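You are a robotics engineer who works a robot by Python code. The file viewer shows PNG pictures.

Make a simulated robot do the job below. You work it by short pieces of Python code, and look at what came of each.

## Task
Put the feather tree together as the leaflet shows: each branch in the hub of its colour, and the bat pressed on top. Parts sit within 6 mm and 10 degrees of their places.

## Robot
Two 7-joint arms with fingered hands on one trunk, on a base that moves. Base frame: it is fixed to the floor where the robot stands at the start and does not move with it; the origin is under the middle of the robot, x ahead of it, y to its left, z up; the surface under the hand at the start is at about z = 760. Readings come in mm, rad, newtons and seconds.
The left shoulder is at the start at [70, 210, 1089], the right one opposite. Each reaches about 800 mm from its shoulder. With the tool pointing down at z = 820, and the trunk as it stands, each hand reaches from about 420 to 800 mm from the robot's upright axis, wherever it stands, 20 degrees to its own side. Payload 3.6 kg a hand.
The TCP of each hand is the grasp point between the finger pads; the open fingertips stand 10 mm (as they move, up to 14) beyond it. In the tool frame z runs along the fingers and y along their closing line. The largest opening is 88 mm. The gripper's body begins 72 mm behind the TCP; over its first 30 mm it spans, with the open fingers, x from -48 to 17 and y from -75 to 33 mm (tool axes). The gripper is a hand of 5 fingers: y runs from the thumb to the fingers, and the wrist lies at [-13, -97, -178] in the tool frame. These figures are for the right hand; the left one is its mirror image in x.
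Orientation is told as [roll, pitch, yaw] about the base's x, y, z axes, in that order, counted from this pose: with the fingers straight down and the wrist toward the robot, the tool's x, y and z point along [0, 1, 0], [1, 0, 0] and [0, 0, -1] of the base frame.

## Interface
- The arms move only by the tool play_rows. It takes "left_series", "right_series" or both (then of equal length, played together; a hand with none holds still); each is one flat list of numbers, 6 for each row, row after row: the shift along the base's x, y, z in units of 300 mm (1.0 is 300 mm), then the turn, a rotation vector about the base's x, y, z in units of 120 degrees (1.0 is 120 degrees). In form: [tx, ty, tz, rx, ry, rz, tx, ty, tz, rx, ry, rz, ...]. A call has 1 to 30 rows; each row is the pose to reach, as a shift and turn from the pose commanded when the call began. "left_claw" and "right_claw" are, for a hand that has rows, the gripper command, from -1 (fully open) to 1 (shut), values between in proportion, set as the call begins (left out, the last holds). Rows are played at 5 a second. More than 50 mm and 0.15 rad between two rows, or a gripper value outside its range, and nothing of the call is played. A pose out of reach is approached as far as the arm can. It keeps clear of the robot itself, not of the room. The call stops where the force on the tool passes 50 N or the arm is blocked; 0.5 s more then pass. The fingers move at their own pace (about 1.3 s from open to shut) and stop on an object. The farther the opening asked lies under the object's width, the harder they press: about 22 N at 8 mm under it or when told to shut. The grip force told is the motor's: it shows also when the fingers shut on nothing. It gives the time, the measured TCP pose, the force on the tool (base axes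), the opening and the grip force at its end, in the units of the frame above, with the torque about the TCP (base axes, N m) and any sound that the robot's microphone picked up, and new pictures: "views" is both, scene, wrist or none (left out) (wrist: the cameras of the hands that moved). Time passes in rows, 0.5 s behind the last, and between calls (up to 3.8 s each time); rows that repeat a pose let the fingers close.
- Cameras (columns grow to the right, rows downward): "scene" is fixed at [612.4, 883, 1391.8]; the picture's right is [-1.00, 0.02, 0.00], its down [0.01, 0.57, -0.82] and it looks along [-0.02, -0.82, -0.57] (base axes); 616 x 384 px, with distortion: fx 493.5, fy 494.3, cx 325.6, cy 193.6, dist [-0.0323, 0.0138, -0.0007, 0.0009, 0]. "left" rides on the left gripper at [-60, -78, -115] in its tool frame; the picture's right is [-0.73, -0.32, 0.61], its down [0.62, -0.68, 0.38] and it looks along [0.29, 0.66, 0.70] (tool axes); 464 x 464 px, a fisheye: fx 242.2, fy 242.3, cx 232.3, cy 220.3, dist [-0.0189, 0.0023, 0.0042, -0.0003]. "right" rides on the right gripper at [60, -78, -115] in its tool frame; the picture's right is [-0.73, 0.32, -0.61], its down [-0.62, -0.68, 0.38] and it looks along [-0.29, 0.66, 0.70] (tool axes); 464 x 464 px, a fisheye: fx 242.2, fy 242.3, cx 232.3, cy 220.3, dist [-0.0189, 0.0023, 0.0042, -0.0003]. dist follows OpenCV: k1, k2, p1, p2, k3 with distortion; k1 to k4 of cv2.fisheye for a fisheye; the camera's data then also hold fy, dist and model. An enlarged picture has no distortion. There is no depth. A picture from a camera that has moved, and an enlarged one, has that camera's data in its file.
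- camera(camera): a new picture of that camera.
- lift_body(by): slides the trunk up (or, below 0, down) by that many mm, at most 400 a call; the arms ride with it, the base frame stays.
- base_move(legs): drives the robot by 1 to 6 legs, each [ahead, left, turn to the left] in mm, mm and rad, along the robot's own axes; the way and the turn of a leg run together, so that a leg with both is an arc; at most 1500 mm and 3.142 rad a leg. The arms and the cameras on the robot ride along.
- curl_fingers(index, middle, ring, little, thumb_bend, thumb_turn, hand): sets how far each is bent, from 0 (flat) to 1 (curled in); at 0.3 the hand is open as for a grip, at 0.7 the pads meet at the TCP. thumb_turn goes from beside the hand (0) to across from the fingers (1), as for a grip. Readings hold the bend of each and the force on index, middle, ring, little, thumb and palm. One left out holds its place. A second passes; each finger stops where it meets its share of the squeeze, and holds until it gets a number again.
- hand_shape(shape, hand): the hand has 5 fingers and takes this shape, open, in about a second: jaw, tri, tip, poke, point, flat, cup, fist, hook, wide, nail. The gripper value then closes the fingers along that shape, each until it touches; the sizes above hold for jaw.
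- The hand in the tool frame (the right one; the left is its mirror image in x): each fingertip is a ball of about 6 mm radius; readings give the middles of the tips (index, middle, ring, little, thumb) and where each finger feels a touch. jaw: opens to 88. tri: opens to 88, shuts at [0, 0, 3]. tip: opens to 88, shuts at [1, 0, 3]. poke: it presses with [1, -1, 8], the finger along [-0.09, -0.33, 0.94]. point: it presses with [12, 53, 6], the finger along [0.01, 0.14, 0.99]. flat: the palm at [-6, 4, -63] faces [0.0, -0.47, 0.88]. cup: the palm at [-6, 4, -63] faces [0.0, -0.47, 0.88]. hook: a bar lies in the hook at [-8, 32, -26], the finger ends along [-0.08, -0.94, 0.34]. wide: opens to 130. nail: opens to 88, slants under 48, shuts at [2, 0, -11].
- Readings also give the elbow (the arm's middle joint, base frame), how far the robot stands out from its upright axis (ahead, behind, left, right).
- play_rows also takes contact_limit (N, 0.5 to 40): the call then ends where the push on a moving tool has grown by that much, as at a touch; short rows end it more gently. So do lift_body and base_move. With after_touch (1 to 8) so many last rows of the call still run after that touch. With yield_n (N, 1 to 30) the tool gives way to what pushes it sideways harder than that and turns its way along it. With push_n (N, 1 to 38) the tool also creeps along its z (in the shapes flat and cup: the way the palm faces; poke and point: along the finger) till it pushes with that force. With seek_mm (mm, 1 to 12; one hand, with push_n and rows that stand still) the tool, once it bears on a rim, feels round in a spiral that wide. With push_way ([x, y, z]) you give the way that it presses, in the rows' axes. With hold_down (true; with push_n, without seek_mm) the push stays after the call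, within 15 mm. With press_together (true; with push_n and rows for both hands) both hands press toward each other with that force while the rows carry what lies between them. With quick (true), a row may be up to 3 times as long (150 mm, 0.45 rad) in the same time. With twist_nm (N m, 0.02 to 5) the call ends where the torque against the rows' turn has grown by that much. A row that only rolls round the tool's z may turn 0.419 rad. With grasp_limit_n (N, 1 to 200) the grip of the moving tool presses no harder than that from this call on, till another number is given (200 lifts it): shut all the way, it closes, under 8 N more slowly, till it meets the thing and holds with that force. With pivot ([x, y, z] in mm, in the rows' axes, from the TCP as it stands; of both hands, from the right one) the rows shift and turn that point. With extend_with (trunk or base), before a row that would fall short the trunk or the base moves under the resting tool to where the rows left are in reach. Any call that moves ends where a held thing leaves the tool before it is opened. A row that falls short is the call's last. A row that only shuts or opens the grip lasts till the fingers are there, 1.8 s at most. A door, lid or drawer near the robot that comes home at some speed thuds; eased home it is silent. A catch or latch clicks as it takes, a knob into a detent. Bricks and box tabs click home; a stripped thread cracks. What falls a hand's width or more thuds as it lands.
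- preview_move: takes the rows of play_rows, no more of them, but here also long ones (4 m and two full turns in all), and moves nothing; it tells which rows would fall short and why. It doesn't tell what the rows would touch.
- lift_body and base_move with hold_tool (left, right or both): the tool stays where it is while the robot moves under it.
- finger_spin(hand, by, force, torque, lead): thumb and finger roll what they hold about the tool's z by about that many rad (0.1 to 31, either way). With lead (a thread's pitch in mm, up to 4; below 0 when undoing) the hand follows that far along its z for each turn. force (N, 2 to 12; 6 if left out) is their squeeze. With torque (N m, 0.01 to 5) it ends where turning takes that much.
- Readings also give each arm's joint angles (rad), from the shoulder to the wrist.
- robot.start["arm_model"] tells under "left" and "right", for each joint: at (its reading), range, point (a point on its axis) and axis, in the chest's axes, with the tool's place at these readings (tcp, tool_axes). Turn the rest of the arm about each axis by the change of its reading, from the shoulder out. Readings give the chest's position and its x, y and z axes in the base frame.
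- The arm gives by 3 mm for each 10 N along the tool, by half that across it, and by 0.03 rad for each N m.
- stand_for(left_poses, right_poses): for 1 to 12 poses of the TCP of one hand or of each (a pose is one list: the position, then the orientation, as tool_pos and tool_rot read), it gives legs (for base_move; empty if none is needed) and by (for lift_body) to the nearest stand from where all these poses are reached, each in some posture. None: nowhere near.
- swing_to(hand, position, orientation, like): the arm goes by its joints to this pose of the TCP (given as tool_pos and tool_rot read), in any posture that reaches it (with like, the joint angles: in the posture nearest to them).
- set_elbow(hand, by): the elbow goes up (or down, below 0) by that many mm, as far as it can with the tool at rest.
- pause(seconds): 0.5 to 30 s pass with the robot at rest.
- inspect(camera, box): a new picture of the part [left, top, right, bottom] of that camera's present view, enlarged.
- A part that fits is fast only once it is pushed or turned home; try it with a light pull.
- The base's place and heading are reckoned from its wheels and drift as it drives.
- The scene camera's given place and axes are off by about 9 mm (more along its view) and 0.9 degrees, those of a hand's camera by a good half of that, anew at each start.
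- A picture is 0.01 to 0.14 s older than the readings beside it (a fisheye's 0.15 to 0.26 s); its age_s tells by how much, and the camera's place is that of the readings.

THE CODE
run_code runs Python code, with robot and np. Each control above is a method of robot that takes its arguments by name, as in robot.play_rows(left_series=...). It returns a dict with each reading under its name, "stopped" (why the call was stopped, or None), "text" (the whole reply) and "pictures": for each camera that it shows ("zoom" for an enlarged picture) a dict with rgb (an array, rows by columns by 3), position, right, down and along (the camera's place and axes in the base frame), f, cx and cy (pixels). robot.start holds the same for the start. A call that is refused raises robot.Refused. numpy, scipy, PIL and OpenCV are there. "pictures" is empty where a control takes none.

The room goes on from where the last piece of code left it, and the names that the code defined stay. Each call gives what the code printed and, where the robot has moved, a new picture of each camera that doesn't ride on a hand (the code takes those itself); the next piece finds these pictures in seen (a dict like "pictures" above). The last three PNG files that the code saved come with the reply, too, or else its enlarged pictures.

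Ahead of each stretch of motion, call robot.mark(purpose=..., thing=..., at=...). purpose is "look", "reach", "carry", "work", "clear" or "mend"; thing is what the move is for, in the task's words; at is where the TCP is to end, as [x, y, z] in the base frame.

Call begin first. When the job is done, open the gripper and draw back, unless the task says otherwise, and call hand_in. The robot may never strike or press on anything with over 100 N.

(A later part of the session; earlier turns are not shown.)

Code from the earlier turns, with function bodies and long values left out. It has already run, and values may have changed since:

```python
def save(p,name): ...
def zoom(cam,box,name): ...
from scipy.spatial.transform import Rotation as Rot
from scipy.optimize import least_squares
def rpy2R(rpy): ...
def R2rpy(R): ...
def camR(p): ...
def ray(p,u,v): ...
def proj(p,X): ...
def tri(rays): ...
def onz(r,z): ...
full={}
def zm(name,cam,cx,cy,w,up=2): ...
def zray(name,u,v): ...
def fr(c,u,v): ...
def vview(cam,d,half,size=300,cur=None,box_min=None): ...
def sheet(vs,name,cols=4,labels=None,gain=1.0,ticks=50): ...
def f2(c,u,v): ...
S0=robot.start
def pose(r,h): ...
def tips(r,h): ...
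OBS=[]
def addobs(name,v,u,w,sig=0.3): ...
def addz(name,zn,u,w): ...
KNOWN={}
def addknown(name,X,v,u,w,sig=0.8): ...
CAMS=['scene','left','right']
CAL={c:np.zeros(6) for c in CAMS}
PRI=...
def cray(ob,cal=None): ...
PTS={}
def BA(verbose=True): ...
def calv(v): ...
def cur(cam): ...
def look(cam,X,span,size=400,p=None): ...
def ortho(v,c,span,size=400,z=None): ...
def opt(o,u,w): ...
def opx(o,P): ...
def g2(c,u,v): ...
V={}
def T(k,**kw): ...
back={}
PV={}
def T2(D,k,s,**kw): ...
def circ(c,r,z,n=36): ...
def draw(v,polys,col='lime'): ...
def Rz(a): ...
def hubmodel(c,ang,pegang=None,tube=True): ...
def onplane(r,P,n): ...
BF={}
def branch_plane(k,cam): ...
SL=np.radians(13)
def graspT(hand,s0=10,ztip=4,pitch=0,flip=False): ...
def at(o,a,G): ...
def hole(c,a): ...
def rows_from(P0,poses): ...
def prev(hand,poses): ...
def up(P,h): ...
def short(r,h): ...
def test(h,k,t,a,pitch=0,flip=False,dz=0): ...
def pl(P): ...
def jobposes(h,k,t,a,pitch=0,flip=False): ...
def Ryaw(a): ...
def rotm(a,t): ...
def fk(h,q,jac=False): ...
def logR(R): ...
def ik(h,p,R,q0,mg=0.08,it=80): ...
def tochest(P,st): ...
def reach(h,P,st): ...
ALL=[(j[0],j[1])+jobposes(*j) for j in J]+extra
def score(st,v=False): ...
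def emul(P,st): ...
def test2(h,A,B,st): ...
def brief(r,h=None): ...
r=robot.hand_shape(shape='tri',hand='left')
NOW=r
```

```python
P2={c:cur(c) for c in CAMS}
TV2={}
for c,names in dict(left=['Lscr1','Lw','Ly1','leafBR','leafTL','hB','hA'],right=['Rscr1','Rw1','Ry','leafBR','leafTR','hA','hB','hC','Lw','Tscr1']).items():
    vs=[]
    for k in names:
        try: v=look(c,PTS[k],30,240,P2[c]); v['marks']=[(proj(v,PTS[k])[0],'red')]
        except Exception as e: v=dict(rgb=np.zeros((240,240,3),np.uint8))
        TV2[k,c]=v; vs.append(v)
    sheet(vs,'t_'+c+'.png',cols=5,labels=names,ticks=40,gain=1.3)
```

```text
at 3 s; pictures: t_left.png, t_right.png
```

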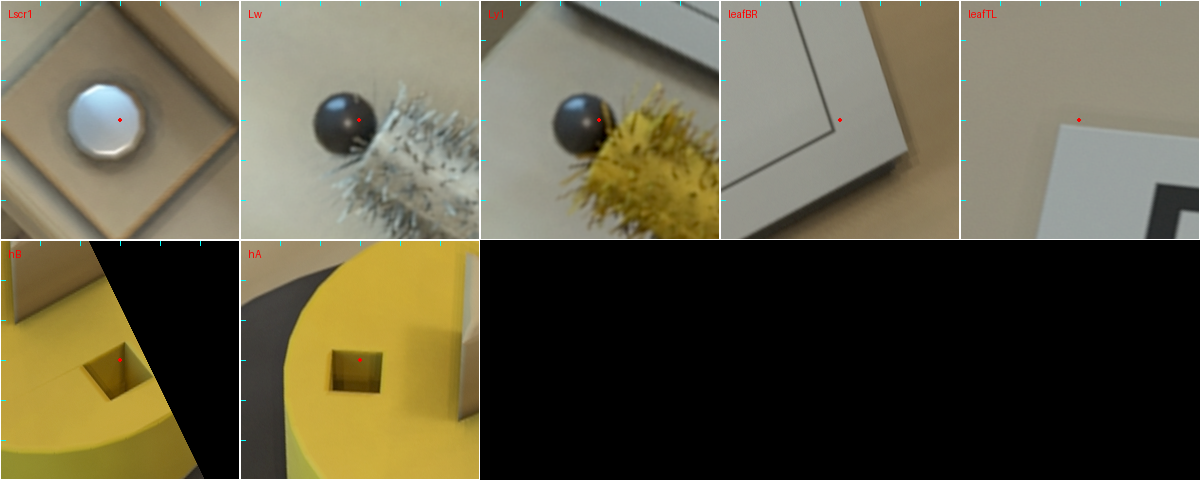

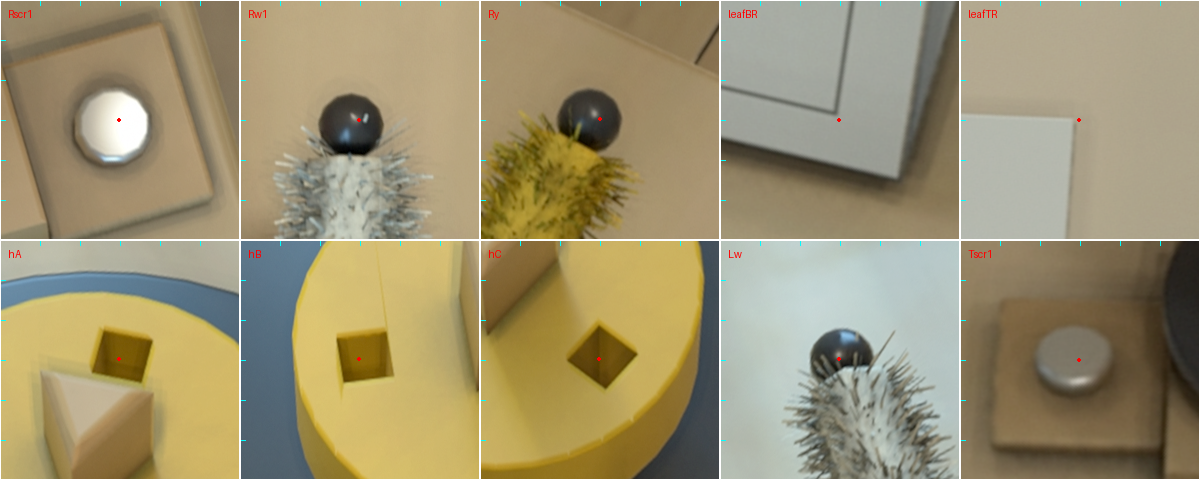

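```python
SHOTS={'L0':dict(c=pose(S0,'left')[0],stand=1),'R0':dict(c=pose(S0,'right')[0],stand=1),'L1':dict(c=pose(NOW,'left')[0],stand=2),'R1':dict(c=pose(NOW,'right')[0],stand=2)}
for o in OBS: o['shot']={'left':'L0','right':'R0','scene':None}[o['cam']]
KSHOT={k:('L0' if k[1]=='L' else 'R0') for k in KNOWN}
def addobs2(name,v,u,w,shot,sig=0.2):
    addobs(name,v['raw'] if 'raw' in v else v,u,w,sig); OBS[-1]['shot']=shot
for k,(u,w) in dict(Lscr1=(106,120),Lw=(345,123),Ly1=(584,124),leafBR=(834,131),leafTL=(1060,125),hB=(118,371),hA=(356,372)).items(): addobs2(k,TV2[k,'left'],u%240,w%240,'L1')
for k,(u,w) in dict(Rscr1=(113,124),Rw1=(351,125),Ry=(590,119),leafBR=(836,113),leafTR=(1074,118),hA=(123,355),hB=(365,356),hC=(602,356),Lw=(842,359),Tscr1=(1074,354)).items(): addobs2(k,TV2[k,'right'],u%240,w%240,'R1')
for o in OBS:
    if o['sig']==0.3: o['sig']=0.2
SP={}; DR=np.zeros(3)
def shotT(s,sp,dr):
    if s is None: return np.eye(3),np.zeros(3)
    R=Rot.from_rotvec(sp[s][3:]).as_matrix(); c=SHOTS[s]['c']; t=c-R@c+sp[s][:3]
    if SHOTS[s]['stand']==1: Q=Rz(np.degrees(dr[2])); R=Q@R; t=Q@t+[dr[0],dr[1],0]
    return R,t
def BA(verbose=True):
    global DR
    names=sorted({o['name'] for o in OBS if o['name'] not in KNOWN and sum(q['name']==o['name'] for q in OBS)>1})
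    obs=[o for o in OBS if o['name'] in names or o['name'] in KNOWN]; sh=list(SHOTS); ns=len(sh); b=21+6*ns
    X0=[PTS[n] if n in PTS else tri([cray(o) for o in obs if o['name']==n])[0] for n in names]
    def res(x,full=False):
        cal={c:x[6*i:6*i+6] for i,c in enumerate(CAMS)}; dr=x[18:21]; sp={s:x[21+6*i:27+6*i] for i,s in enumerate(sh)}
        TT={s:shotT(s,sp,dr) for s in sh+[None]}; CR={c:Rot.from_rotvec(cal[c][3:]).as_matrix() for c in CAMS}
        P={n:x[b+3*i:b+3+3*i] for i,n in enumerate(names)}
        for k in KNOWN: R,t=TT[KSHOT[k]]; P[k]=R@KNOWN[k]+t
        A=[];D=[]
        for o in obs:
            R,t=TT[o['shot']]; A.append(P[o['name']]-R@(o['o']+o['R']@cal[o['cam']][:3])-t); D.append(R@o['R']@CR[o['cam']]@o['d'])
        e=np.cross(np.array(A),np.array(D))
        if full: return e
        return np.concatenate([(e/np.array([o['sig'] for o in obs])[:,None]).ravel()]+[cal[c]/PRI[c] for c in CAMS]+[dr/[5,5,.01]]+[sp[s]/np.array([.35,.35,.35,.0015,.0015,.0015]) for s in sh])
    s=least_squares(res,np.concatenate([CAL[c] for c in CAMS]+[DR]+[SP.get(q,np.zeros(6)) for q in sh]+X0),x_scale='jac')
    for i,c in enumerate(CAMS): CAL[c]=s.x[6*i:6*i+6]
    DR=s.x[18:21]
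    for i,q in enumerate(sh): SP[q]=s.x[21+6*i:27+6*i]
    for i,n in enumerate(names): PTS[n]=s.x[b+3*i:b+3+3*i]
    sd=np.sqrt(np.diag(np.linalg.inv(s.jac.T@s.jac)))
    if verbose:
        for i,c in enumerate(CAMS): print(c,CAL[c][:3],np.degrees(CAL[c][3:]),'sd',sd[6*i:6*i+3],np.degrees(sd[6*i+3:6*i+6]))
        print('drift',DR[:2],np.degrees(DR[2]))
        for q in sh: print(q,SP[q][:3],np.degrees(SP[q][3:]))
        rr=res(s.x,True)
        for i,n in enumerate(names): print(n,PTS[n],'sd',sd[b+3*i:b+3+3*i],[(o['shot'],round(float(np.linalg.norm(e)),2)) for o,e in zip(obs,rr) if o['name']==n])
        print([(o['name'],o['cam'][0],round(float(np.linalg.norm(e)),2)) for o,e in zip(obs,rr) if o['name'] in KNOWN])
# add the part features measured before as tie points
for k,kw in dict(Ly1=dict(scene=(194,107),left=(206,491),right=(174,793)),Lw=dict(scene=(490,107),left=(490,493),right=(458,791)),Ly2=dict(scene=(785,102),left=(780,494),right=(753,787)),Lo=dict(scene=(1073,98),left=(1070,499)),
 Rw1=dict(scene=(143,183),right=(139,384)),Ro1=dict(scene=(432,199),right=(408,394)),Ry=dict(scene=(730,191),right=(692,410),left=(700,800)),Rw2=dict(scene=(1025,190),right=(985,421),left=(992,792)),Ro2=dict(scene=(1322,190),right=(1287,432),left=(1291,787))).items():
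    for c,(u,w) in kw.items(): addobs2('b'+k,V[k,c],u%300,w%300,{'left':'L0','right':'R0','scene':None}[c],0.35)
for n,k,kw in [('O1','o',dict(left=(685,225),right=(1172,195))),('O2','o',dict(scene=(305,166),left=(829,198),right=(1309,239))),('W1','w',dict(scene=(172,683),left=(666,665),right=(1195,639))),('W2','w',dict(scene=(322,681),left=(791,715),right=(1235,740))),('W3','w',dict(left=(799,627),right=(1341,664))),
  ('eye1','b',dict(scene=(245,222),left=(742,225),right=(1243,228))),('eye2','b',dict(scene=(259,209),left=(767,215),right=(1274,229)))]:
    for c,(u,w) in kw.items(): addobs2(n,PV[k,c],u%500,w%500,{'left':'L0','right':'R0','scene':None}[c],0.25)
OLD=dict(PTS)
BA()
```

```text
scene [ 7.69  5.51 -6.43] [ 0.55  0.11 -0.32] sd [1.67 1.41 1.72] [0.09 0.12 0.16]
left [ 4.83 -5.02 -1.75] [-0.46 -0.09  0.18] sd [0.49 0.57 0.49] [0.16 0.13 0.11]
right [-1.22  3.59 -1.68] [-0.18 -0.13  0.28] sd [0.55 0.56 0.56] [0.14 0.16 0.1 ]
drift [ 0.49 -0.51] 0.11640835236699296
L0 [-0.04  0.16 -0.08] [0.03 0.03 0.01]
R0 [ 0.04 -0.17  0.02] [-0.02 -0.03 -0.03]
L1 [ 0.22 -0.26  0.02] [ 0.01 -0.03  0.02]
R1 [-0.19  0.24  0.05] [0.04 0.03 0.04]
Lscr1 [570.13 351.92 764.5 ] sd [0.97 0.66 0.93] [(None, 0.11), ('L0', 0.1), ('L1', 0.04)]
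Lw [717.67 357.94 799.83] sd [0.98 0.69 0.96] [(None, 0.08), ('L0', 0.02), ('R0', 0.06), ('L1', 0.08), ('R1', 0.06)]
Ly1 [787.32 385.26 811.28] sd [1.05 0.76 1.06] [(None, 0.07), ('L0', 0.07), ('R0', 0.03), ('L1', 0.05)]
O1 [766.86 -73.58 837.1 ] sd [1.08 0.79 1.19] [('L0', 0.04), ('R0', 0.04)]
O2 [ 756.83 -101.47  836.72] sd [1.01 0.82 1.14] [(None, 0.21), ('L0', 0.07), ('R0', 0.16)]
Ro2 [ 605.03 -182.89  806.15] sd [1.02 0.91 1.  ] [(None, 0.03), ('R0', 0.03)]
Rscr1 [425.64 -21.96 764.67] sd [0.99 0.73 0.92] [(None, 0.04), ('R0', 0.1), ('R1', 0.12)]
Rw1 [427.65 -85.99 800.43] sd [0.94 0.79 0.89] [(None, 0.06), ('R0', 0.09), ('R1', 0.12)]
Ry [ 502.95 -169.33  811.8 ] sd [0.97 0.89 0.92] [(None, 0.08), ('R0', 0.1), ('R1', 0.04)]
Tscr1 [781.57 -60.86 763.83] sd [1.19 0.81 1.29] [('L0', 0.03), ('R0', 0.04), ('R1', 0.04)]
Tscr2 [ 703.85 -260.88  764.29] sd [1.23 1.1  1.29] [(None, 0.1), ('L0', 0.04), ('R0', 0.11)]
W1 [ 756.1  -149.98  836.83] sd [1.05 0.9  1.18] [(None, 0.1), ('L0', 0.17), ('R0', 0.1)]
W2 [ 726.82 -154.58  836.92] sd [1.03 0.89 1.13] [(None, 0.14), ('L0', 0.07), ('R0', 0.13)]
W3 [ 745.46 -177.63  836.92] sd [1.14 0.96 1.25] [('L0', 0.13), ('R0', 0.13)]
bLo [592.9  340.74 791.54] sd [0.93 0.7  0.94] [(None, 0.05), ('L0', 0.05)]
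bLw [695.5  301.03 790.87] sd [0.98 0.67 0.96] [(None, 0.05), ('L0', 0.33), ('R0', 0.37)]
bLy1 [746.92 280.85 790.83] sd [1.03 0.68 1.04] [(None, 0.08), ('L0', 0.08), ('R0', 0.04)]
bLy2 [644.02 320.65 791.23] sd [0.95 0.67 0.92] [(None, 0.3), ('L0', 0.49), ('R0', 0.28)]
bRo1 [496.51 -47.15 791.21] sd [0.95 0.78 0.92] [(None, 0.03), ('R0', 0.03)]
bRo2 [ 636.82 -101.28  790.84] sd [1.01 0.82 1.03] [(None, 0.1), ('R0', 0.2), ('L0', 0.15)]
bRw1 [449.72 -28.82 791.22] sd [0.94 0.78 0.92] [(None, 0.05), ('R0', 0.05)]
bRw2 [590.09 -83.18 790.97] sd [0.98 0.79 0.97] [(None, 0.14), ('R0', 0.1), ('L0', 0.05)]
bRy [543.2  -65.2  791.05] sd [0.95 0.77 0.92] [(None, 0.13), ('R0', 0.07), ('L0', 0.06)]
eye1 [ 715.86 -227.91  809.41] sd [1.13 1.03 1.22] [(None, 0.08), ('L0', 0.16), ('R0', 0.09)]
eye2 [ 713.61 -233.59  809.46] sd [1.13 1.04 1.22] [(None, 0.15), ('L0', 0.25), ('R0', 0.19)]
hA [604.21 139.35 864.09] sd [0.69 0.5  0.7 ] [(None, 0.03), ('L0', 0.07), ('L1', 0.08), ('R1', 0.08)]
hB [574.75 142.7  864.28] sd [0.67 0.5  0.67] [(None, 0.11), ('L0', 0.06), ('R0', 0.25), ('L1', 0.03), ('R1', 0.14)]
hC [586.6  115.54 864.74] sd [0.7  0.52 0.77] [('L0', 0.21), ('R0', 0.28), ('R1', 0.09)]
leafBR [705.52  19.12 770.31] sd [1.02 0.67 1.04] [(None, 0.06), ('L0', 0.13), ('R0', 0.12), ('L1', 0.08), ('R1', 0.09)]
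leafTL [ 991.58  350.56 1023.86] sd [1.19 0.83 1.39] [(None, 0.12), ('L0', 0.11), ('L1', 0.09)]
leafTR [ 839.86  -41.97 1024.26] sd [0.92 0.74 1.12] [(None, 0.03), ('L0', 0.03), ('R0', 0.04), ('R1', 0.06)]
pin [ 742.86 -160.78  866.84] sd [0.99 0.89 1.12] [(None, 0.11), ('L0', 0.08), ('R0', 0.12)]
[('tL4', 's', 0.68), ('tL2', 's', 0.63), ('tR4', 's', 0.42), ('tR0', 's', 0.59), ('tL4', 'l', 0.5), ('tL0', 'l', 0.59), ('tR4', 'r', 0.4), ('tR0', 'r', 0.63)]
at 3 s; pictures: none, as the robot has not moved
```

```python
hub0=(PTS['hA']+PTS['hB']+PTS['hC'])/3
HA0=np.mean([(np.degrees(np.arctan2(*(PTS[k]-hub0)[1::-1]))-a+180)%360-180 for k,a in[('hA',0),('hB',120),('hC',-120)]]); print(hub0,HA0)
d=PTS['bRo2']-PTS['bRw1']; TA=np.degrees(np.arctan2(d[1],d[0])); print(TA)
for k in back:
    a=TA+90 if k[0]=='L' else TA-90
    o=PTS['b'+k]+Rz(a)@[3,0,0]; o[2]=784.9; BF[k]=(o,a)
whub=(PTS['W1']+PTS['W2']+PTS['W3'])/3; ohub=whub+Rz(TA)@[0,75,0]; print(whub,ohub,PTS['O1']-ohub)
hubs=[hub0,hub0+[0,0,70],hub0+[0,0,140]]
vs=[]
for c,h in [('scene','right'),('scene','left'),('left','right'),('right','left')]:
    try:
        X=calv(P2[h])['position']; v=look(c,X,250,500,P2[c]); v['marks']=[(proj(v,X)[0],'red')]; vs.append(v)
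    except Exception as e: print(c,h,e)
sheet(vs,'a.png',cols=2,gain=1.4)
```

```text
[588.52 132.53 864.37] 23.527967778693835
-21.17049949422997
[ 742.8  -160.73  836.89] [769.88 -90.79 836.89] [-3.02 17.21  0.21]
at 3 s; pictures: a.png
```

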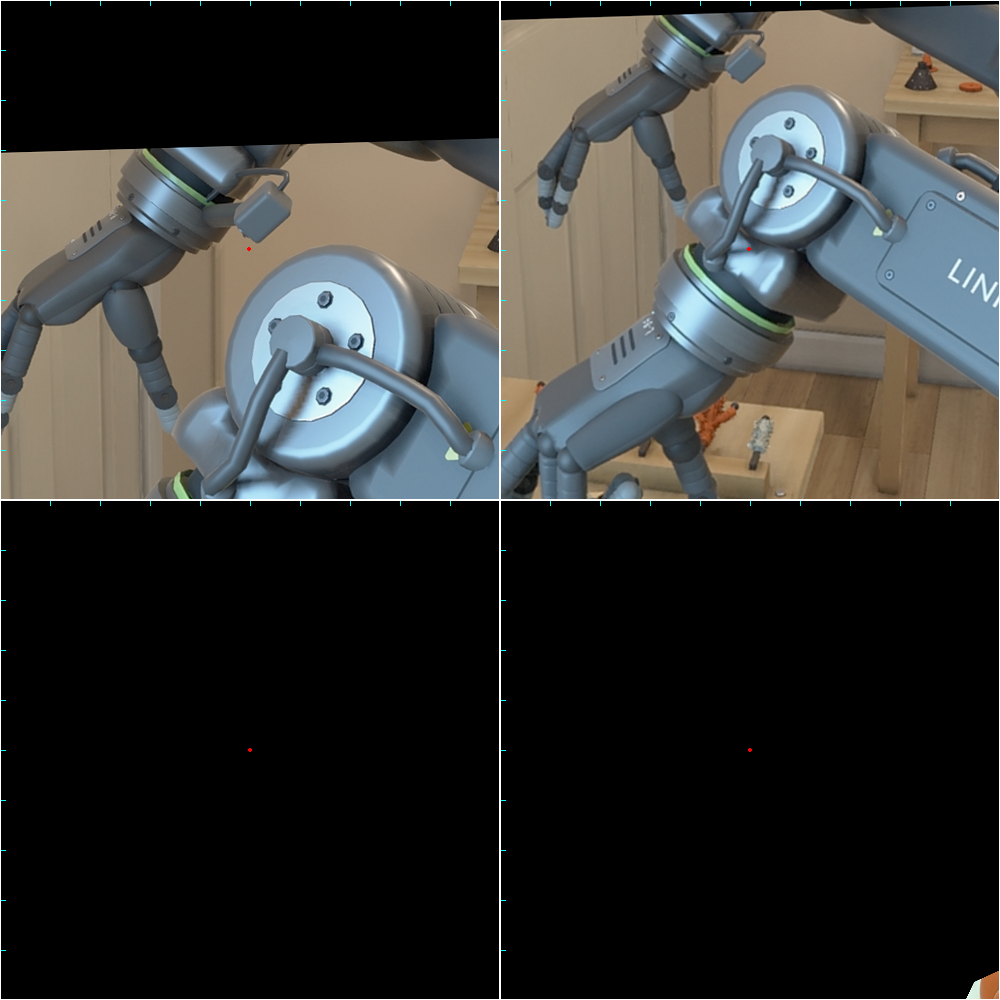

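```python
from scipy.spatial.transform import Slerp
CMD={h:pose(NOW,h) for h in('left','right')}
def claw(w): return float(np.clip(1-2*w/88,-1,1))
def dense(P0,wps,rnd=25):
    """polyline through poses with rounded corners -> dense samples"""
    Ps=[P0]+list(wps); pos=[];rv=[]; s=[0]
    for a,b in zip(Ps[:-1],Ps[1:]): s.append(s[-1]+max(np.linalg.norm(b[0]-a[0]),300*np.linalg.norm(logR(b[1]@a[1].T)),1e-3))
    s=np.array(s); N=400; t=np.linspace(0,s[-1],N)
    X=np.stack([np.interp(t,s,[P[0][i] for P in Ps]) for i in range(3)],1)
    Q=Slerp(s,Rot.from_matrix([P[1] for P in Ps]))(t).as_quat()
    for i in range(1,N):
        if Q[i]@Q[i-1]<0: Q[i]*=-1
    if len(wps)>1 and rnd>0:
        k=int(rnd/(t[1]-t[0])); X2=X.copy();Q2=Q.copy()
        for i in range(N):
            m=min(k,i,N-1-i); X2[i]=X[i-m:i+m+1].mean(0); Q2[i]=Q[i-m:i+m+1].mean(0)
        X,Q=X2,Q2
    return t,X,Rot.from_quat(Q)
def sample(D,n):
    t,X,R=D; u=np.arange(1,n+1)/n; e=0.35*u+0.65*(3*u**2-2*u**3) if n>2 else u
    tt=np.clip(e*t[-1],0,t[-1]); Rs=Slerp(t,R)(tt).as_matrix()
    return [(np.array([np.interp(x,t,X[:,i]) for i in range(3)]),Rs[j]) for j,x in enumerate(tt)]
def plan(step=40,rnd=25,nmin=1,**hw):
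    D={h:dense(CMD[h],w,rnd) for h,w in hw.items()}
    n=max(nmin,int(np.ceil(max(d[0][-1] for d in D.values())*1.33/step)))
    return {h:sample(D[h],n) for h in D}
def play(pl_,hold=0,**kw):
    global NOW
    a={h+'_series':rows_from(CMD[h],P+[P[-1]]*hold) for h,P in pl_.items()}
    r=robot.play_rows(**a,**kw); NOW=r
    for h,P in pl_.items():
        m=pose(r,h)
        CMD[h]=P[-1] if (not r['stopped'] and np.linalg.norm(m[0]-P[-1][0])<4) else m
        print(h,'err',m[0]-P[-1][0],np.degrees(logR(m[1]@P[-1][1].T)))
    brief(r,list(pl_)[0] if len(pl_)==1 else None)
    return r
def check(pl_):
    r=robot.preview_move(**{h+'_series':rows_from(CMD[h],P) for h,P in pl_.items()}); print({h:len(P) for h,P in pl_.items()},[l for l in r['text'].split('\n') if 'fingertips' not in l])
G=graspT('left'); A=at(*BF['Ly1'],G); pre=up(A,28)
p=plan(left=[up(A,70),pre]); check(p)
robot.mark(purpose='reach',thing='yellow branch',at=[float(x) for x in A[0]])
r=play(p,left_claw=claw(30)); print(r['left_fingertips'],r['left_joint angles'])
pL=cur('left'); save(pL,'left.png')
```

```text
{'left': 10} ['every row is in reach']
left err [-1.12 -1.15  2.75] [-0.19  0.13  0.03]
t 6.1 stopped None {}
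left [757.3, 309.4, 828.3] [0.223, 0.001, -0.369] F [-0.4, -0.4, 0.4] M [0.01, 0.02, -0.01] w 28.8 g 0.0 ff [0.0, 0.0, 0.1, 0.0, 0.1, 0.0]
[[-6.3, 21.5, 3.1], [6.8, 20.9, 3.4], [21.0, -5.7, -46.1], [31.8, -5.6, -52.0], [-0.6, -20.8, 2.2]] [1.522, 0.461, -1.775, 1.168, 1.101, -0.836, 0.517]
at 6 s; pictures: scene, left.png
```

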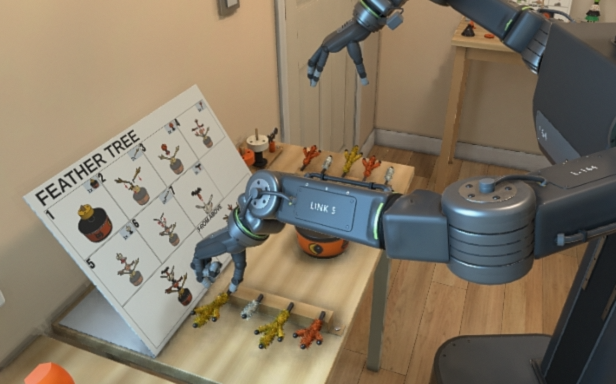

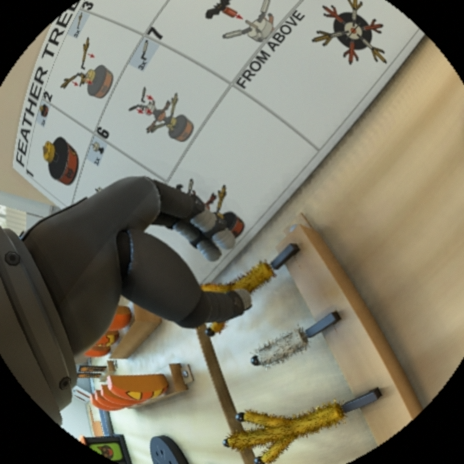

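```python
CAMT={}
for h in('left','right'):
    p0,R0_=pose(S0,h); f=full[h]; CAMT[h]=(R0_.T@(np.array(f['position'])-p0),R0_.T@camR(f)); print(CAMT[h])
def toolpose(p):
    h=p['cam']; R=camR(p)@CAMT[h][1].T; U,_,Vt=np.linalg.svd(R); R=U@Vt; return np.array(p['position'])-R@CAMT[h][0],R
def box(lo,hi):
    x0,y0,z0=lo;x1,y1,z1=hi
    b=[[x0,y0],[x1,y0],[x1,y1],[x0,y1],[x0,y0]]
    return [np.array([q+[z0] for q in b],float),np.array([q+[z1] for q in b],float)]+[np.array([q+[z0],q+[z1]],float) for q in b[:4]]
PEG=14
BALL={'y':108.7,'o':84.5,'w':58.1}
def ballpos(col): u=BALL[col]; return np.array([u,0,6.5+(u-20)*np.tan(SL)])
def branchmodel(o,R,peg=True):
    P=box([-3,-3,0],[20,3,6])+(box([-3,-3,-PEG],[3,3,0]) if peg else [])
    return [o+q@R.T for q in P]
def ballring(v,X,r):
    d=X-v['position']; d/=np.linalg.norm(d); a=np.cross(d,[0,0,1.]);a/=np.linalg.norm(a); b=np.cross(d,a); t=np.linspace(0,2*np.pi,33)
    return X+r*(np.cos(t)[:,None]*a+np.sin(t)[:,None]*b)
TP=toolpose(pL); print(TP[0]-pre[0],np.degrees(logR(TP[1]@pre[1].T)))
tp=TP[0]+np.array(NOW['left_fingertips'])@TP[1].T
vs=[]
for c,X,sp in [('left',BF['Ly1'][0]+[8,18,15],90),('scene',BF['Ly1'][0]+[8,18,20],100),('left',BF['Lw'][0]+[8,18,5],70),('right',BF['Ly1'][0]+[8,18,20],100)]:
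    v=look(c,X,sp,600)
    for k in['Ly1','Lw']: v=draw(v,branchmodel(BF[k][0],Rz(BF[k][1]),False)+[ballring(v,PTS[k],4)])
    v=draw(v,[ballring(v,tp[i],6) for i in(0,1,4)],'red'); vs.append(v)
sheet(vs,'a.png',cols=2,gain=1.4)
```

```text
(array([ -59.76,  -78.04, -114.76]), array([[-0.73,  0.62,  0.29],
       [-0.32, -0.68,  0.66],
       [ 0.61,  0.38,  0.7 ]]))
(array([  60.13,  -78.85, -114.1 ]), array([[-0.73, -0.62, -0.29],
       [ 0.32, -0.68,  0.66],
       [-0.61,  0.38,  0.7 ]]))
[-1.26  0.59  1.87] [-0.11  0.06  0.08]
at 6 s; pictures: a.png
```

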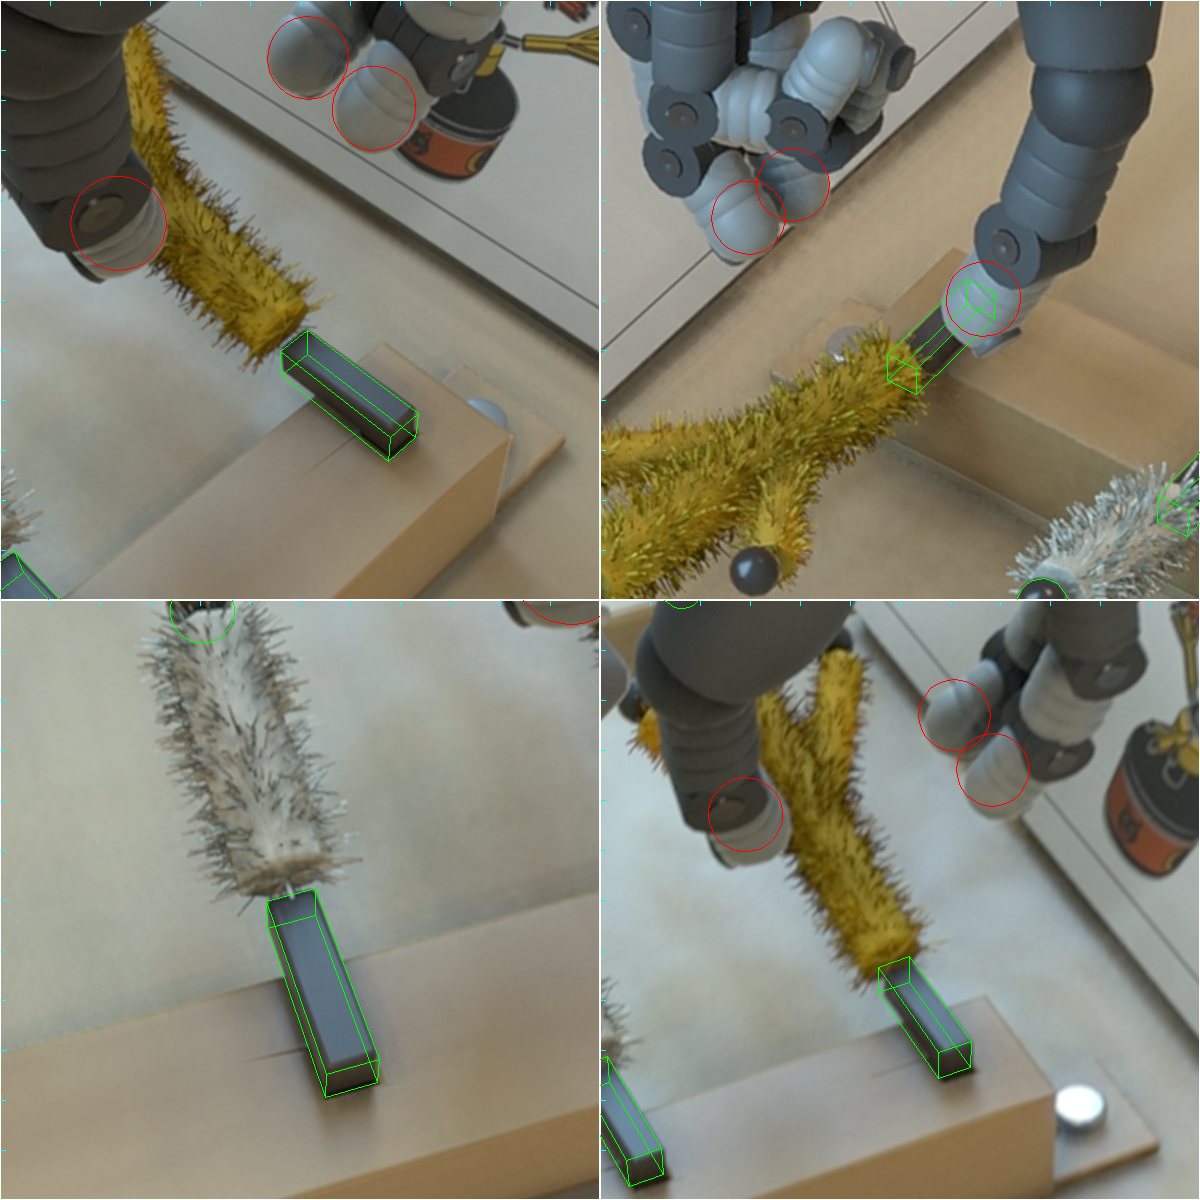

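```python
for h,sg in(('left',-1),('right',1)): CAMT[h]=(np.array([60.*sg,-78,-115]),CAMT[h][1])
def sync(h):
    P=toolpose(cur(h)); CMD[h]=P; return P
sync('left')
G=graspT('left',s0=10.5,ztip=3); A=at(*BF['Ly1'],G)
r=play(plan(left=[A],step=12),contact_limit=4,views='wrist')
pw=dict(r['pictures']['left']); P=pose(r,'left'); print(P[1].T@(pw['position']-P[0])); np.set_printoptions(precision=4); print(P[1].T@camR(pw)); np.set_printoptions(precision=2)
CAMT['left']=(CAMT['left'][0],P[1].T@camR(pw))
M=np.diag([-1,1,1.]); CAMT['right']=(CAMT['right'][0],M@CAMT['left'][1]@M)
pL=cur('left'); TP=toolpose(pL); print(TP[0]-A[0])
tp=TP[0]+np.array(NOW['left_fingertips'])@TP[1].T; print(NOW['left_fingertips'])
vs=[]
for c,X,sp in [('left',BF['Ly1'][0]+[8,18,8],70),('scene',BF['Ly1'][0]+[8,18,12],90),('right',BF['Ly1'][0]+[8,18,12],90)]:
    v=look(c,X,sp,500)
    v=draw(v,branchmodel(BF['Ly1'][0],Rz(BF['Ly1'][1]),False))
    v=draw(v,[ballring(v,tp[i],6) for i in(0,1,4)],'red'); vs.append(v)
sheet(vs,'a.png',cols=3,gain=1.4)
```

```text
left err [ 0.02 -2.61 -0.99] [-0.19  0.13  0.03]
t 7.8 stopped None {}
left [758.7, 308.6, 795.7] [0.223, 0.001, -0.369] F [-0.8, 0.0, -0.3] M [-0.04, -0.02, 0.0] w 28.8 g 0.0 ff [0.0, 0.0, 0.1, 0.0, 0.0, 0.0]
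[ -59.24  -78.68 -113.74]
[[-0.728   0.6213  0.2899]
 [-0.3223 -0.6832  0.6552]
 [ 0.6051  0.3837  0.6976]]
[-0.24 -1.41 -2.05]
[[-6.3, 21.5, 3.1], [6.8, 20.9, 3.4], [21.0, -5.7, -46.1], [31.8, -5.6, -52.0], [-0.6, -20.8, 2.2]]
at 8 s; pictures: scene, a.png
```

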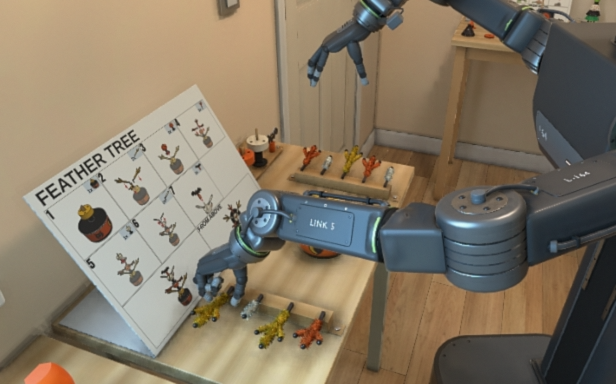

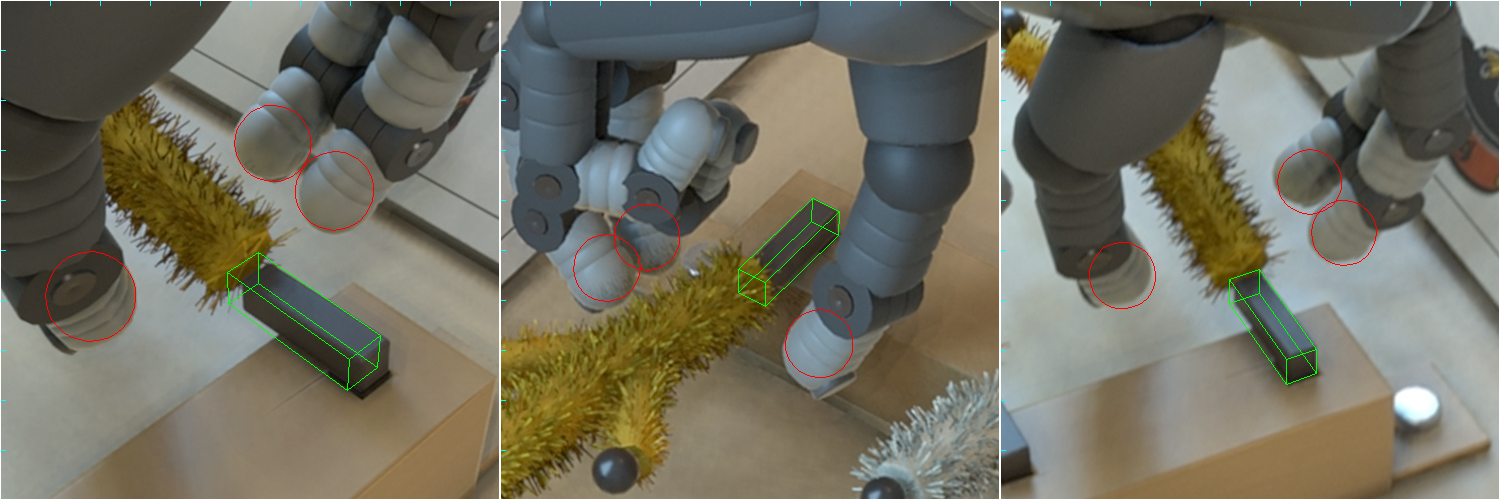

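```python
from scipy.ndimage import map_coordinates, gaussian_filter
from scipy.spatial import ConvexHull
def gray(v):
    if 'g' not in v:
        a=v['rgb'].astype(float); v['g']=gaussian_filter(np.log(a+12),(1.0,1.0,0))
    return v['g']
def seg_samples(P,Q,step=0.8,trim=0.7):
    L=np.linalg.norm(Q-P); n=max(int((L-2*trim)/step),1); t=(trim+(L-2*trim)*(np.arange(n)+.5)/n)/L
    return P+t[:,None]*(Q-P),np.tile((Q-P)/L,(n,1))
def box_sil(lo,hi,eye,skip=None,bev=0.0):
    """silhouette edges of a box in its own frame: points, tangents, inside points"""
    lo=np.array(lo,float)+bev;hi=np.array(hi,float)-bev;c=(lo+hi)/2; X=[];Tn=[]
    vis=lambda i,s:(eye[i]>hi[i]) if s else (eye[i]<lo[i])
    for k in range(3):
        i,j=[a for a in range(3) if a!=k]
        for si in(0,1):
            for sj in(0,1):
                if vis(i,si)!=vis(j,sj):
                    P=np.zeros(3);P[i]=(lo,hi)[si][i];P[j]=(lo,hi)[sj][j];Q=P.copy();P[k]=lo[k];Q[k]=hi[k]
                    x,t=seg_samples(P,Q); X.append(x);Tn.append(t)
    X=np.vstack(X);Tn=np.vstack(Tn); I=np.clip(X,np.minimum(lo+3,c),np.maximum(hi-3,c))
    if skip is not None: m=~skip(X); X,Tn,I=X[m],Tn[m],I[m]
    return X,Tn,I
def ball_sil(c,r,eye,n=40):
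    d=c-eye; d/=np.linalg.norm(d); a=np.cross(d,[0,0,1.]);a/=np.linalg.norm(a); b=np.cross(d,a); t=np.linspace(0,2*np.pi,n,endpoint=False)
    return c+r*(np.cos(t)[:,None]*a+np.sin(t)[:,None]*b),-np.sin(t)[:,None]*a+np.cos(t)[:,None]*b,np.tile(c,(n,1))
def search(v,X,Tn,I,rng,pol):
    """pol=1: dark inside, -1: bright inside, 0: any colour edge"""
    q=proj(v,X); t=proj(v,X+0.1*Tn)-q; t/=np.linalg.norm(t,axis=1)[:,None]+1e-9; n=np.stack([t[:,1],-t[:,0]],1)
    n*=np.where(((q-proj(v,I))*n).sum(1)<0,-1,1)[:,None]
    ppm=v['f']/np.linalg.norm(X-v['position'],axis=1).mean(); k=np.arange(-rng*ppm-1,rng*ppm+1.01,0.5)
    S=q[:,None]+k[None,:,None]*n[:,None]; g=gray(v)
    pr=np.stack([np.mean([map_coordinates(g[...,c],[S[...,1]+w*t[:,1,None],S[...,0]+w*t[:,0,None]],order=1,mode='nearest') for w in(-1.5,0,1.5)],0) for c in range(3)],-1)
    if pol!=0: pr=np.exp(pr)**0.7; pr/=pr.mean()
    d=np.gradient(pr,axis=1); d=np.linalg.norm(d,axis=2) if pol==0 else pol*d.mean(2)
    j=np.clip(np.argmax(d*np.exp(-0.3*(k/(rng*ppm+1))**2),1),1,len(k)-2); ii=np.arange(len(j)); a,b,c=d[ii,j-1],d[ii,j],d[ii,j+1]
    off=k[j]+0.5*np.clip(0.5*(a-c)/np.minimum(a-2*b+c,-1e-9),-1,1); sz=v['rgb'].shape[0]
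    ok=(b>0.012)&(q.min(1)>4)&(q.max(1)<sz-4)
    return q+off[:,None]*n,n,ok,ppm
def fit(items,x0,prior,rngs=(2.5,1.2,0.6,0.4),xp=None):
    """items: list of (view, tf(x)->(R,t), sil(eye_local)->(X,T,I), pol)"""
    x=np.array(x0,float); xp=x.copy() if xp is None else np.array(xp,float)
    for rng in rngs:
        D=[]
        for v,tf,sil,pol in items:
            R,t=tf(x); X,Tn,I=sil(R.T@(v['position']-t))
            if len(X)==0: continue
            m,n,ok,ppm=search(v,X@R.T+t,Tn@R.T,I@R.T+t,rng,pol)
            if ok.any(): D.append((v,tf,X[ok],m[ok],n[ok],ppm))
        def res(x,raw=False):
            r=[]
            for v,tf,X,m,n,ppm in D:
                R,t=tf(x); r.append(((proj(v,X@R.T+t)-m)*n).sum(1)/ppm)
            r=np.concatenate(r)
            if raw: return r
            s=rng/5; return np.concatenate([np.sign(r)*np.sqrt(np.log1p((r/s)**2))*0.5,(x-xp)/prior])
        x=least_squares(res,x,x_scale=prior).x
    r=res(x,True)
    for v,*_ in items: v['marks']=[]
    k=0
    for v,tf,X,m,n,ppm in D:
        for q in m: v['marks'].append((q,'lime' if abs(r[k])<0.2 else 'red')); k+=1
    return x,dict(n=len(r),inl=round(float(np.mean(np.abs(r)<0.2)),2),med=round(float(np.median(np.abs(r))),3))
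def rackfit(h,keys,name='a.png',show=True):
    p=cur(h); TP=toolpose(p); items=[];vs=[]
    for k in keys:
        o,a=BF[k]; R=Rz(a)
        tf=lambda x,o=o,R=R:(Rot.from_rotvec(x[3:]).as_matrix()@R,TP[0]+Rot.from_rotvec(x[3:]).apply(o-TP[0])+x[:3])
        try:
            v=look(h,o+R@[8,0,3],40,300,p); vs.append(v)
            items.append((v,tf,lambda eye:box_sil([-3,-3,0.2],[20,3,6.2],eye,skip=lambda X:(X[:,0]>17)|((X[:,2]<1)&(X[:,0]<14)),bev=0.12),1))
            if k in PTS:
                b=R.T@(PTS[k]-o); v=look(h,PTS[k],24,300,p); vs.append(v); items.append((v,tf,lambda eye,b=b:ball_sil(b,4,eye),1))
        except Exception as e: print(k,e)
    x,info=fit(items,np.zeros(6),np.array([1.2,1.2,1.2,.002,.002,.002]))
    if show: sheet(vs,name,cols=min(len(vs),5),gain=1.4)
    Q=Rot.from_rotvec(x[3:]).as_matrix()
    true=(TP[0]-Q.T@x[:3],Q.T@TP[1]); print('fit',x[:3],np.degrees(x[3:]),info); return true
TT=rackfit('left',['Lw','Ly2']); print(TT[0]-A[0],np.degrees(logR(TT[1]@A[1].T)))
TT=rackfit('left',['Ly1','Lw','Ly2'],'b.png'); print(TT[0]-A[0],np.degrees(logR(TT[1]@A[1].T)), A[1].T@(TT[0]-A[0]))
```

```text
fit [ 0.24 -1.31 -0.54] [ 0.02 -0.06  0.09] {'n': 96, 'inl': 0.91, 'med': 0.049}
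[-0.48 -0.1  -1.51] [-0.21  0.2  -0.06]
fit [ 0.24 -1.33 -0.68] [0.07 0.01 0.08] {'n': 163, 'inl': 0.83, 'med': 0.058}
[-0.48 -0.08 -1.36] [-0.26  0.13 -0.05] [-0.55 -0.42  1.27]
at 8 s; pictures: a.png, b.png
```

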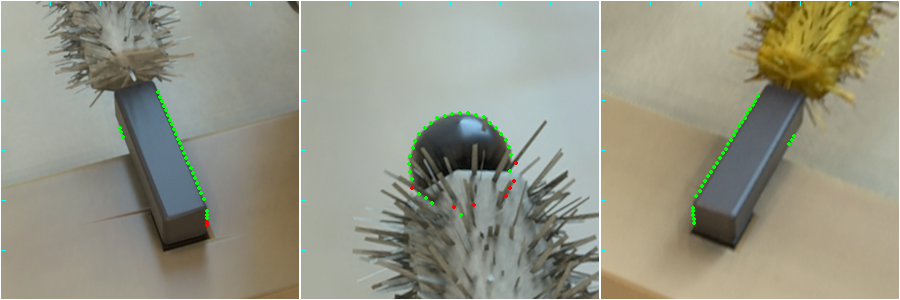

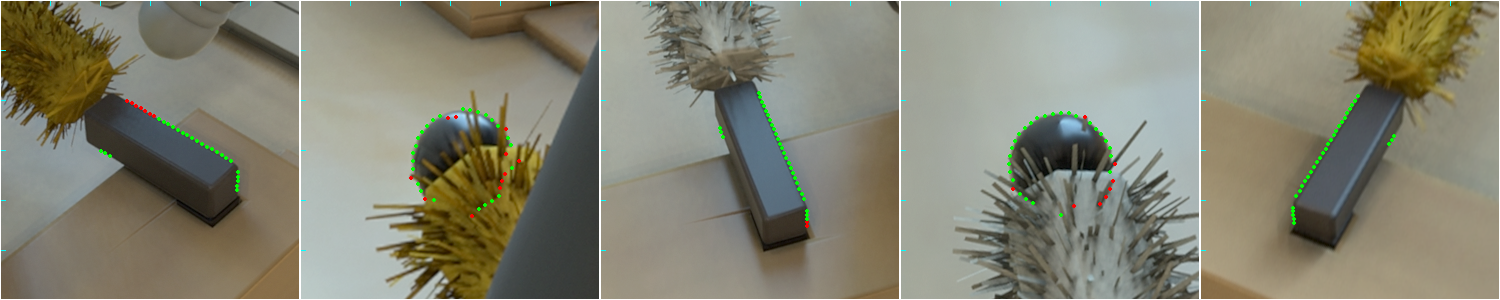

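```python
CMD['left']=TT
tgt=(TT[0]+[0.3,0.2,1.0],TT[1])
r=play({'left':[tgt]},hold=4,left_claw=1); print(r['text'])
TT=rackfit('left',['Lw','Ly2'],show=False); print(TT[0]-A[0],np.degrees(logR(TT[1]@A[1].T)))
vs=[]
for c,X,sp in [('left',BF['Ly1'][0]+[6,14,8],60),('scene',BF['Ly1'][0]+[8,18,12],80),('right',BF['Ly1'][0]+[8,18,12],80)]:
    v=look(c,X,sp,500)
    if c!='left': v=draw(v,branchmodel(BF['Ly1'][0],Rz(BF['Ly1'][1]),False))
    vs.append(v)
sheet(vs,'a.png',cols=3,gain=1.4)
```

```text
left err [ 1.9  -0.53  1.28] [0.07 0.01 0.08]
t 9.4 stopped None {}
left [760.4, 310.8, 797.6] [0.223, 0.001, -0.369] F [0.0, 0.8, 0.5] M [0.01, 0.02, -0.02] w 8.3 g 21.9 ff [9.6, 8.1, 0.0, 0.0, 18.0, 0.0]
clock: 9.4
left_tool_pos: [760.4, 310.8, 797.6]
left_tool_rot: [0.223, 0.001, -0.369]
left_force: [0.0, 0.8, 0.5]
left_mean force: [-0.02, -0.07, 0.22]
left_ft_torque: [0.01, 0.02, -0.02]
left_grip_width: 8.3
left_grasp_force: 21.9
left_shape: tri
left_bend: [0.69, 0.7, 0.98, 0.99, 0.64, 1.0]
left_finger forces: [9.6, 8.1, 0.0, 0.0, 18.0, 0.0]
left_fingertips: [[-8.3, 7.5, 2.2], [8.5, 8.2, 1.9], [20.6, -6.5, -50.1], [29.8, -5.5, -54.7], [-1.1, -8.7, 0.9]]
left_touch: [[-8.1, 5.0, 1.8], [7.9, 4.2, 1.2], -, -, [-1.1, -4.4, -0.8]]
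left_joint angles: [1.461, 0.438, -1.777, 1.115, 1.065, -0.787, 0.524]
left_elbow: [422.1, 474.4, 1053.0]
right_tool_pos: [555.7, -20.1, 1036.3]
right_tool_rot: [-0.001, 0.002, -0.004]
right_force: [1.2, 0.0, -0.3]
right_mean force: [-0.07, -0.3, 0.08]
right_ft_torque: [-0.03, -0.04, -0.01]
right_grip_width: 87.5
right_grasp_force: 0.1
right_shape: jaw
right_bend: [0.3, 0.3, 0.3, 0.3, 0.3, 0.97]
right_finger forces: [0.1, 0.0, 0.0, 0.1, 0.0, 0.0]
right_fingertips: [[4.6, 49.3, 1.9], [-9.4, 50.0, 2.6], [-22.8, 50.4, 0.4], [-36.1, 48.0, -16.7], [-0.3, -50.0, 1.5]]
right_joint angles: [2.019, 0.962, -1.66, 2.103, 1.344, -1.414, 1.166]
right_elbow: [311.7, -283.8, 1172.2]
left joints allow a turn about the tool's z of: [0.873, -1.396]
trunk travel left (down, up): [-625.0, 315.0]
robot x, y, heading: [60.9, 163.5, -0.0]
stands out: [739.0, 267.0, 387.0, 510.0]
chest position: [66.3, 161.1, 1089.0]
chest axes: [[1.0, -0.0018, -0.0032], [0.0018, 1.0, 0.0004], [0.0032, -0.0004, 1.0]]
fit [-0.81 -1.13  1.51] [ 0.06 -0.04 -0.  ] {'n': 94, 'inl': 0.93, 'med': 0.057}
[-0.38  0.51 -1.94] [-0.09  0.2  -0.07]
at 9 s; pictures: scene, a.png
```

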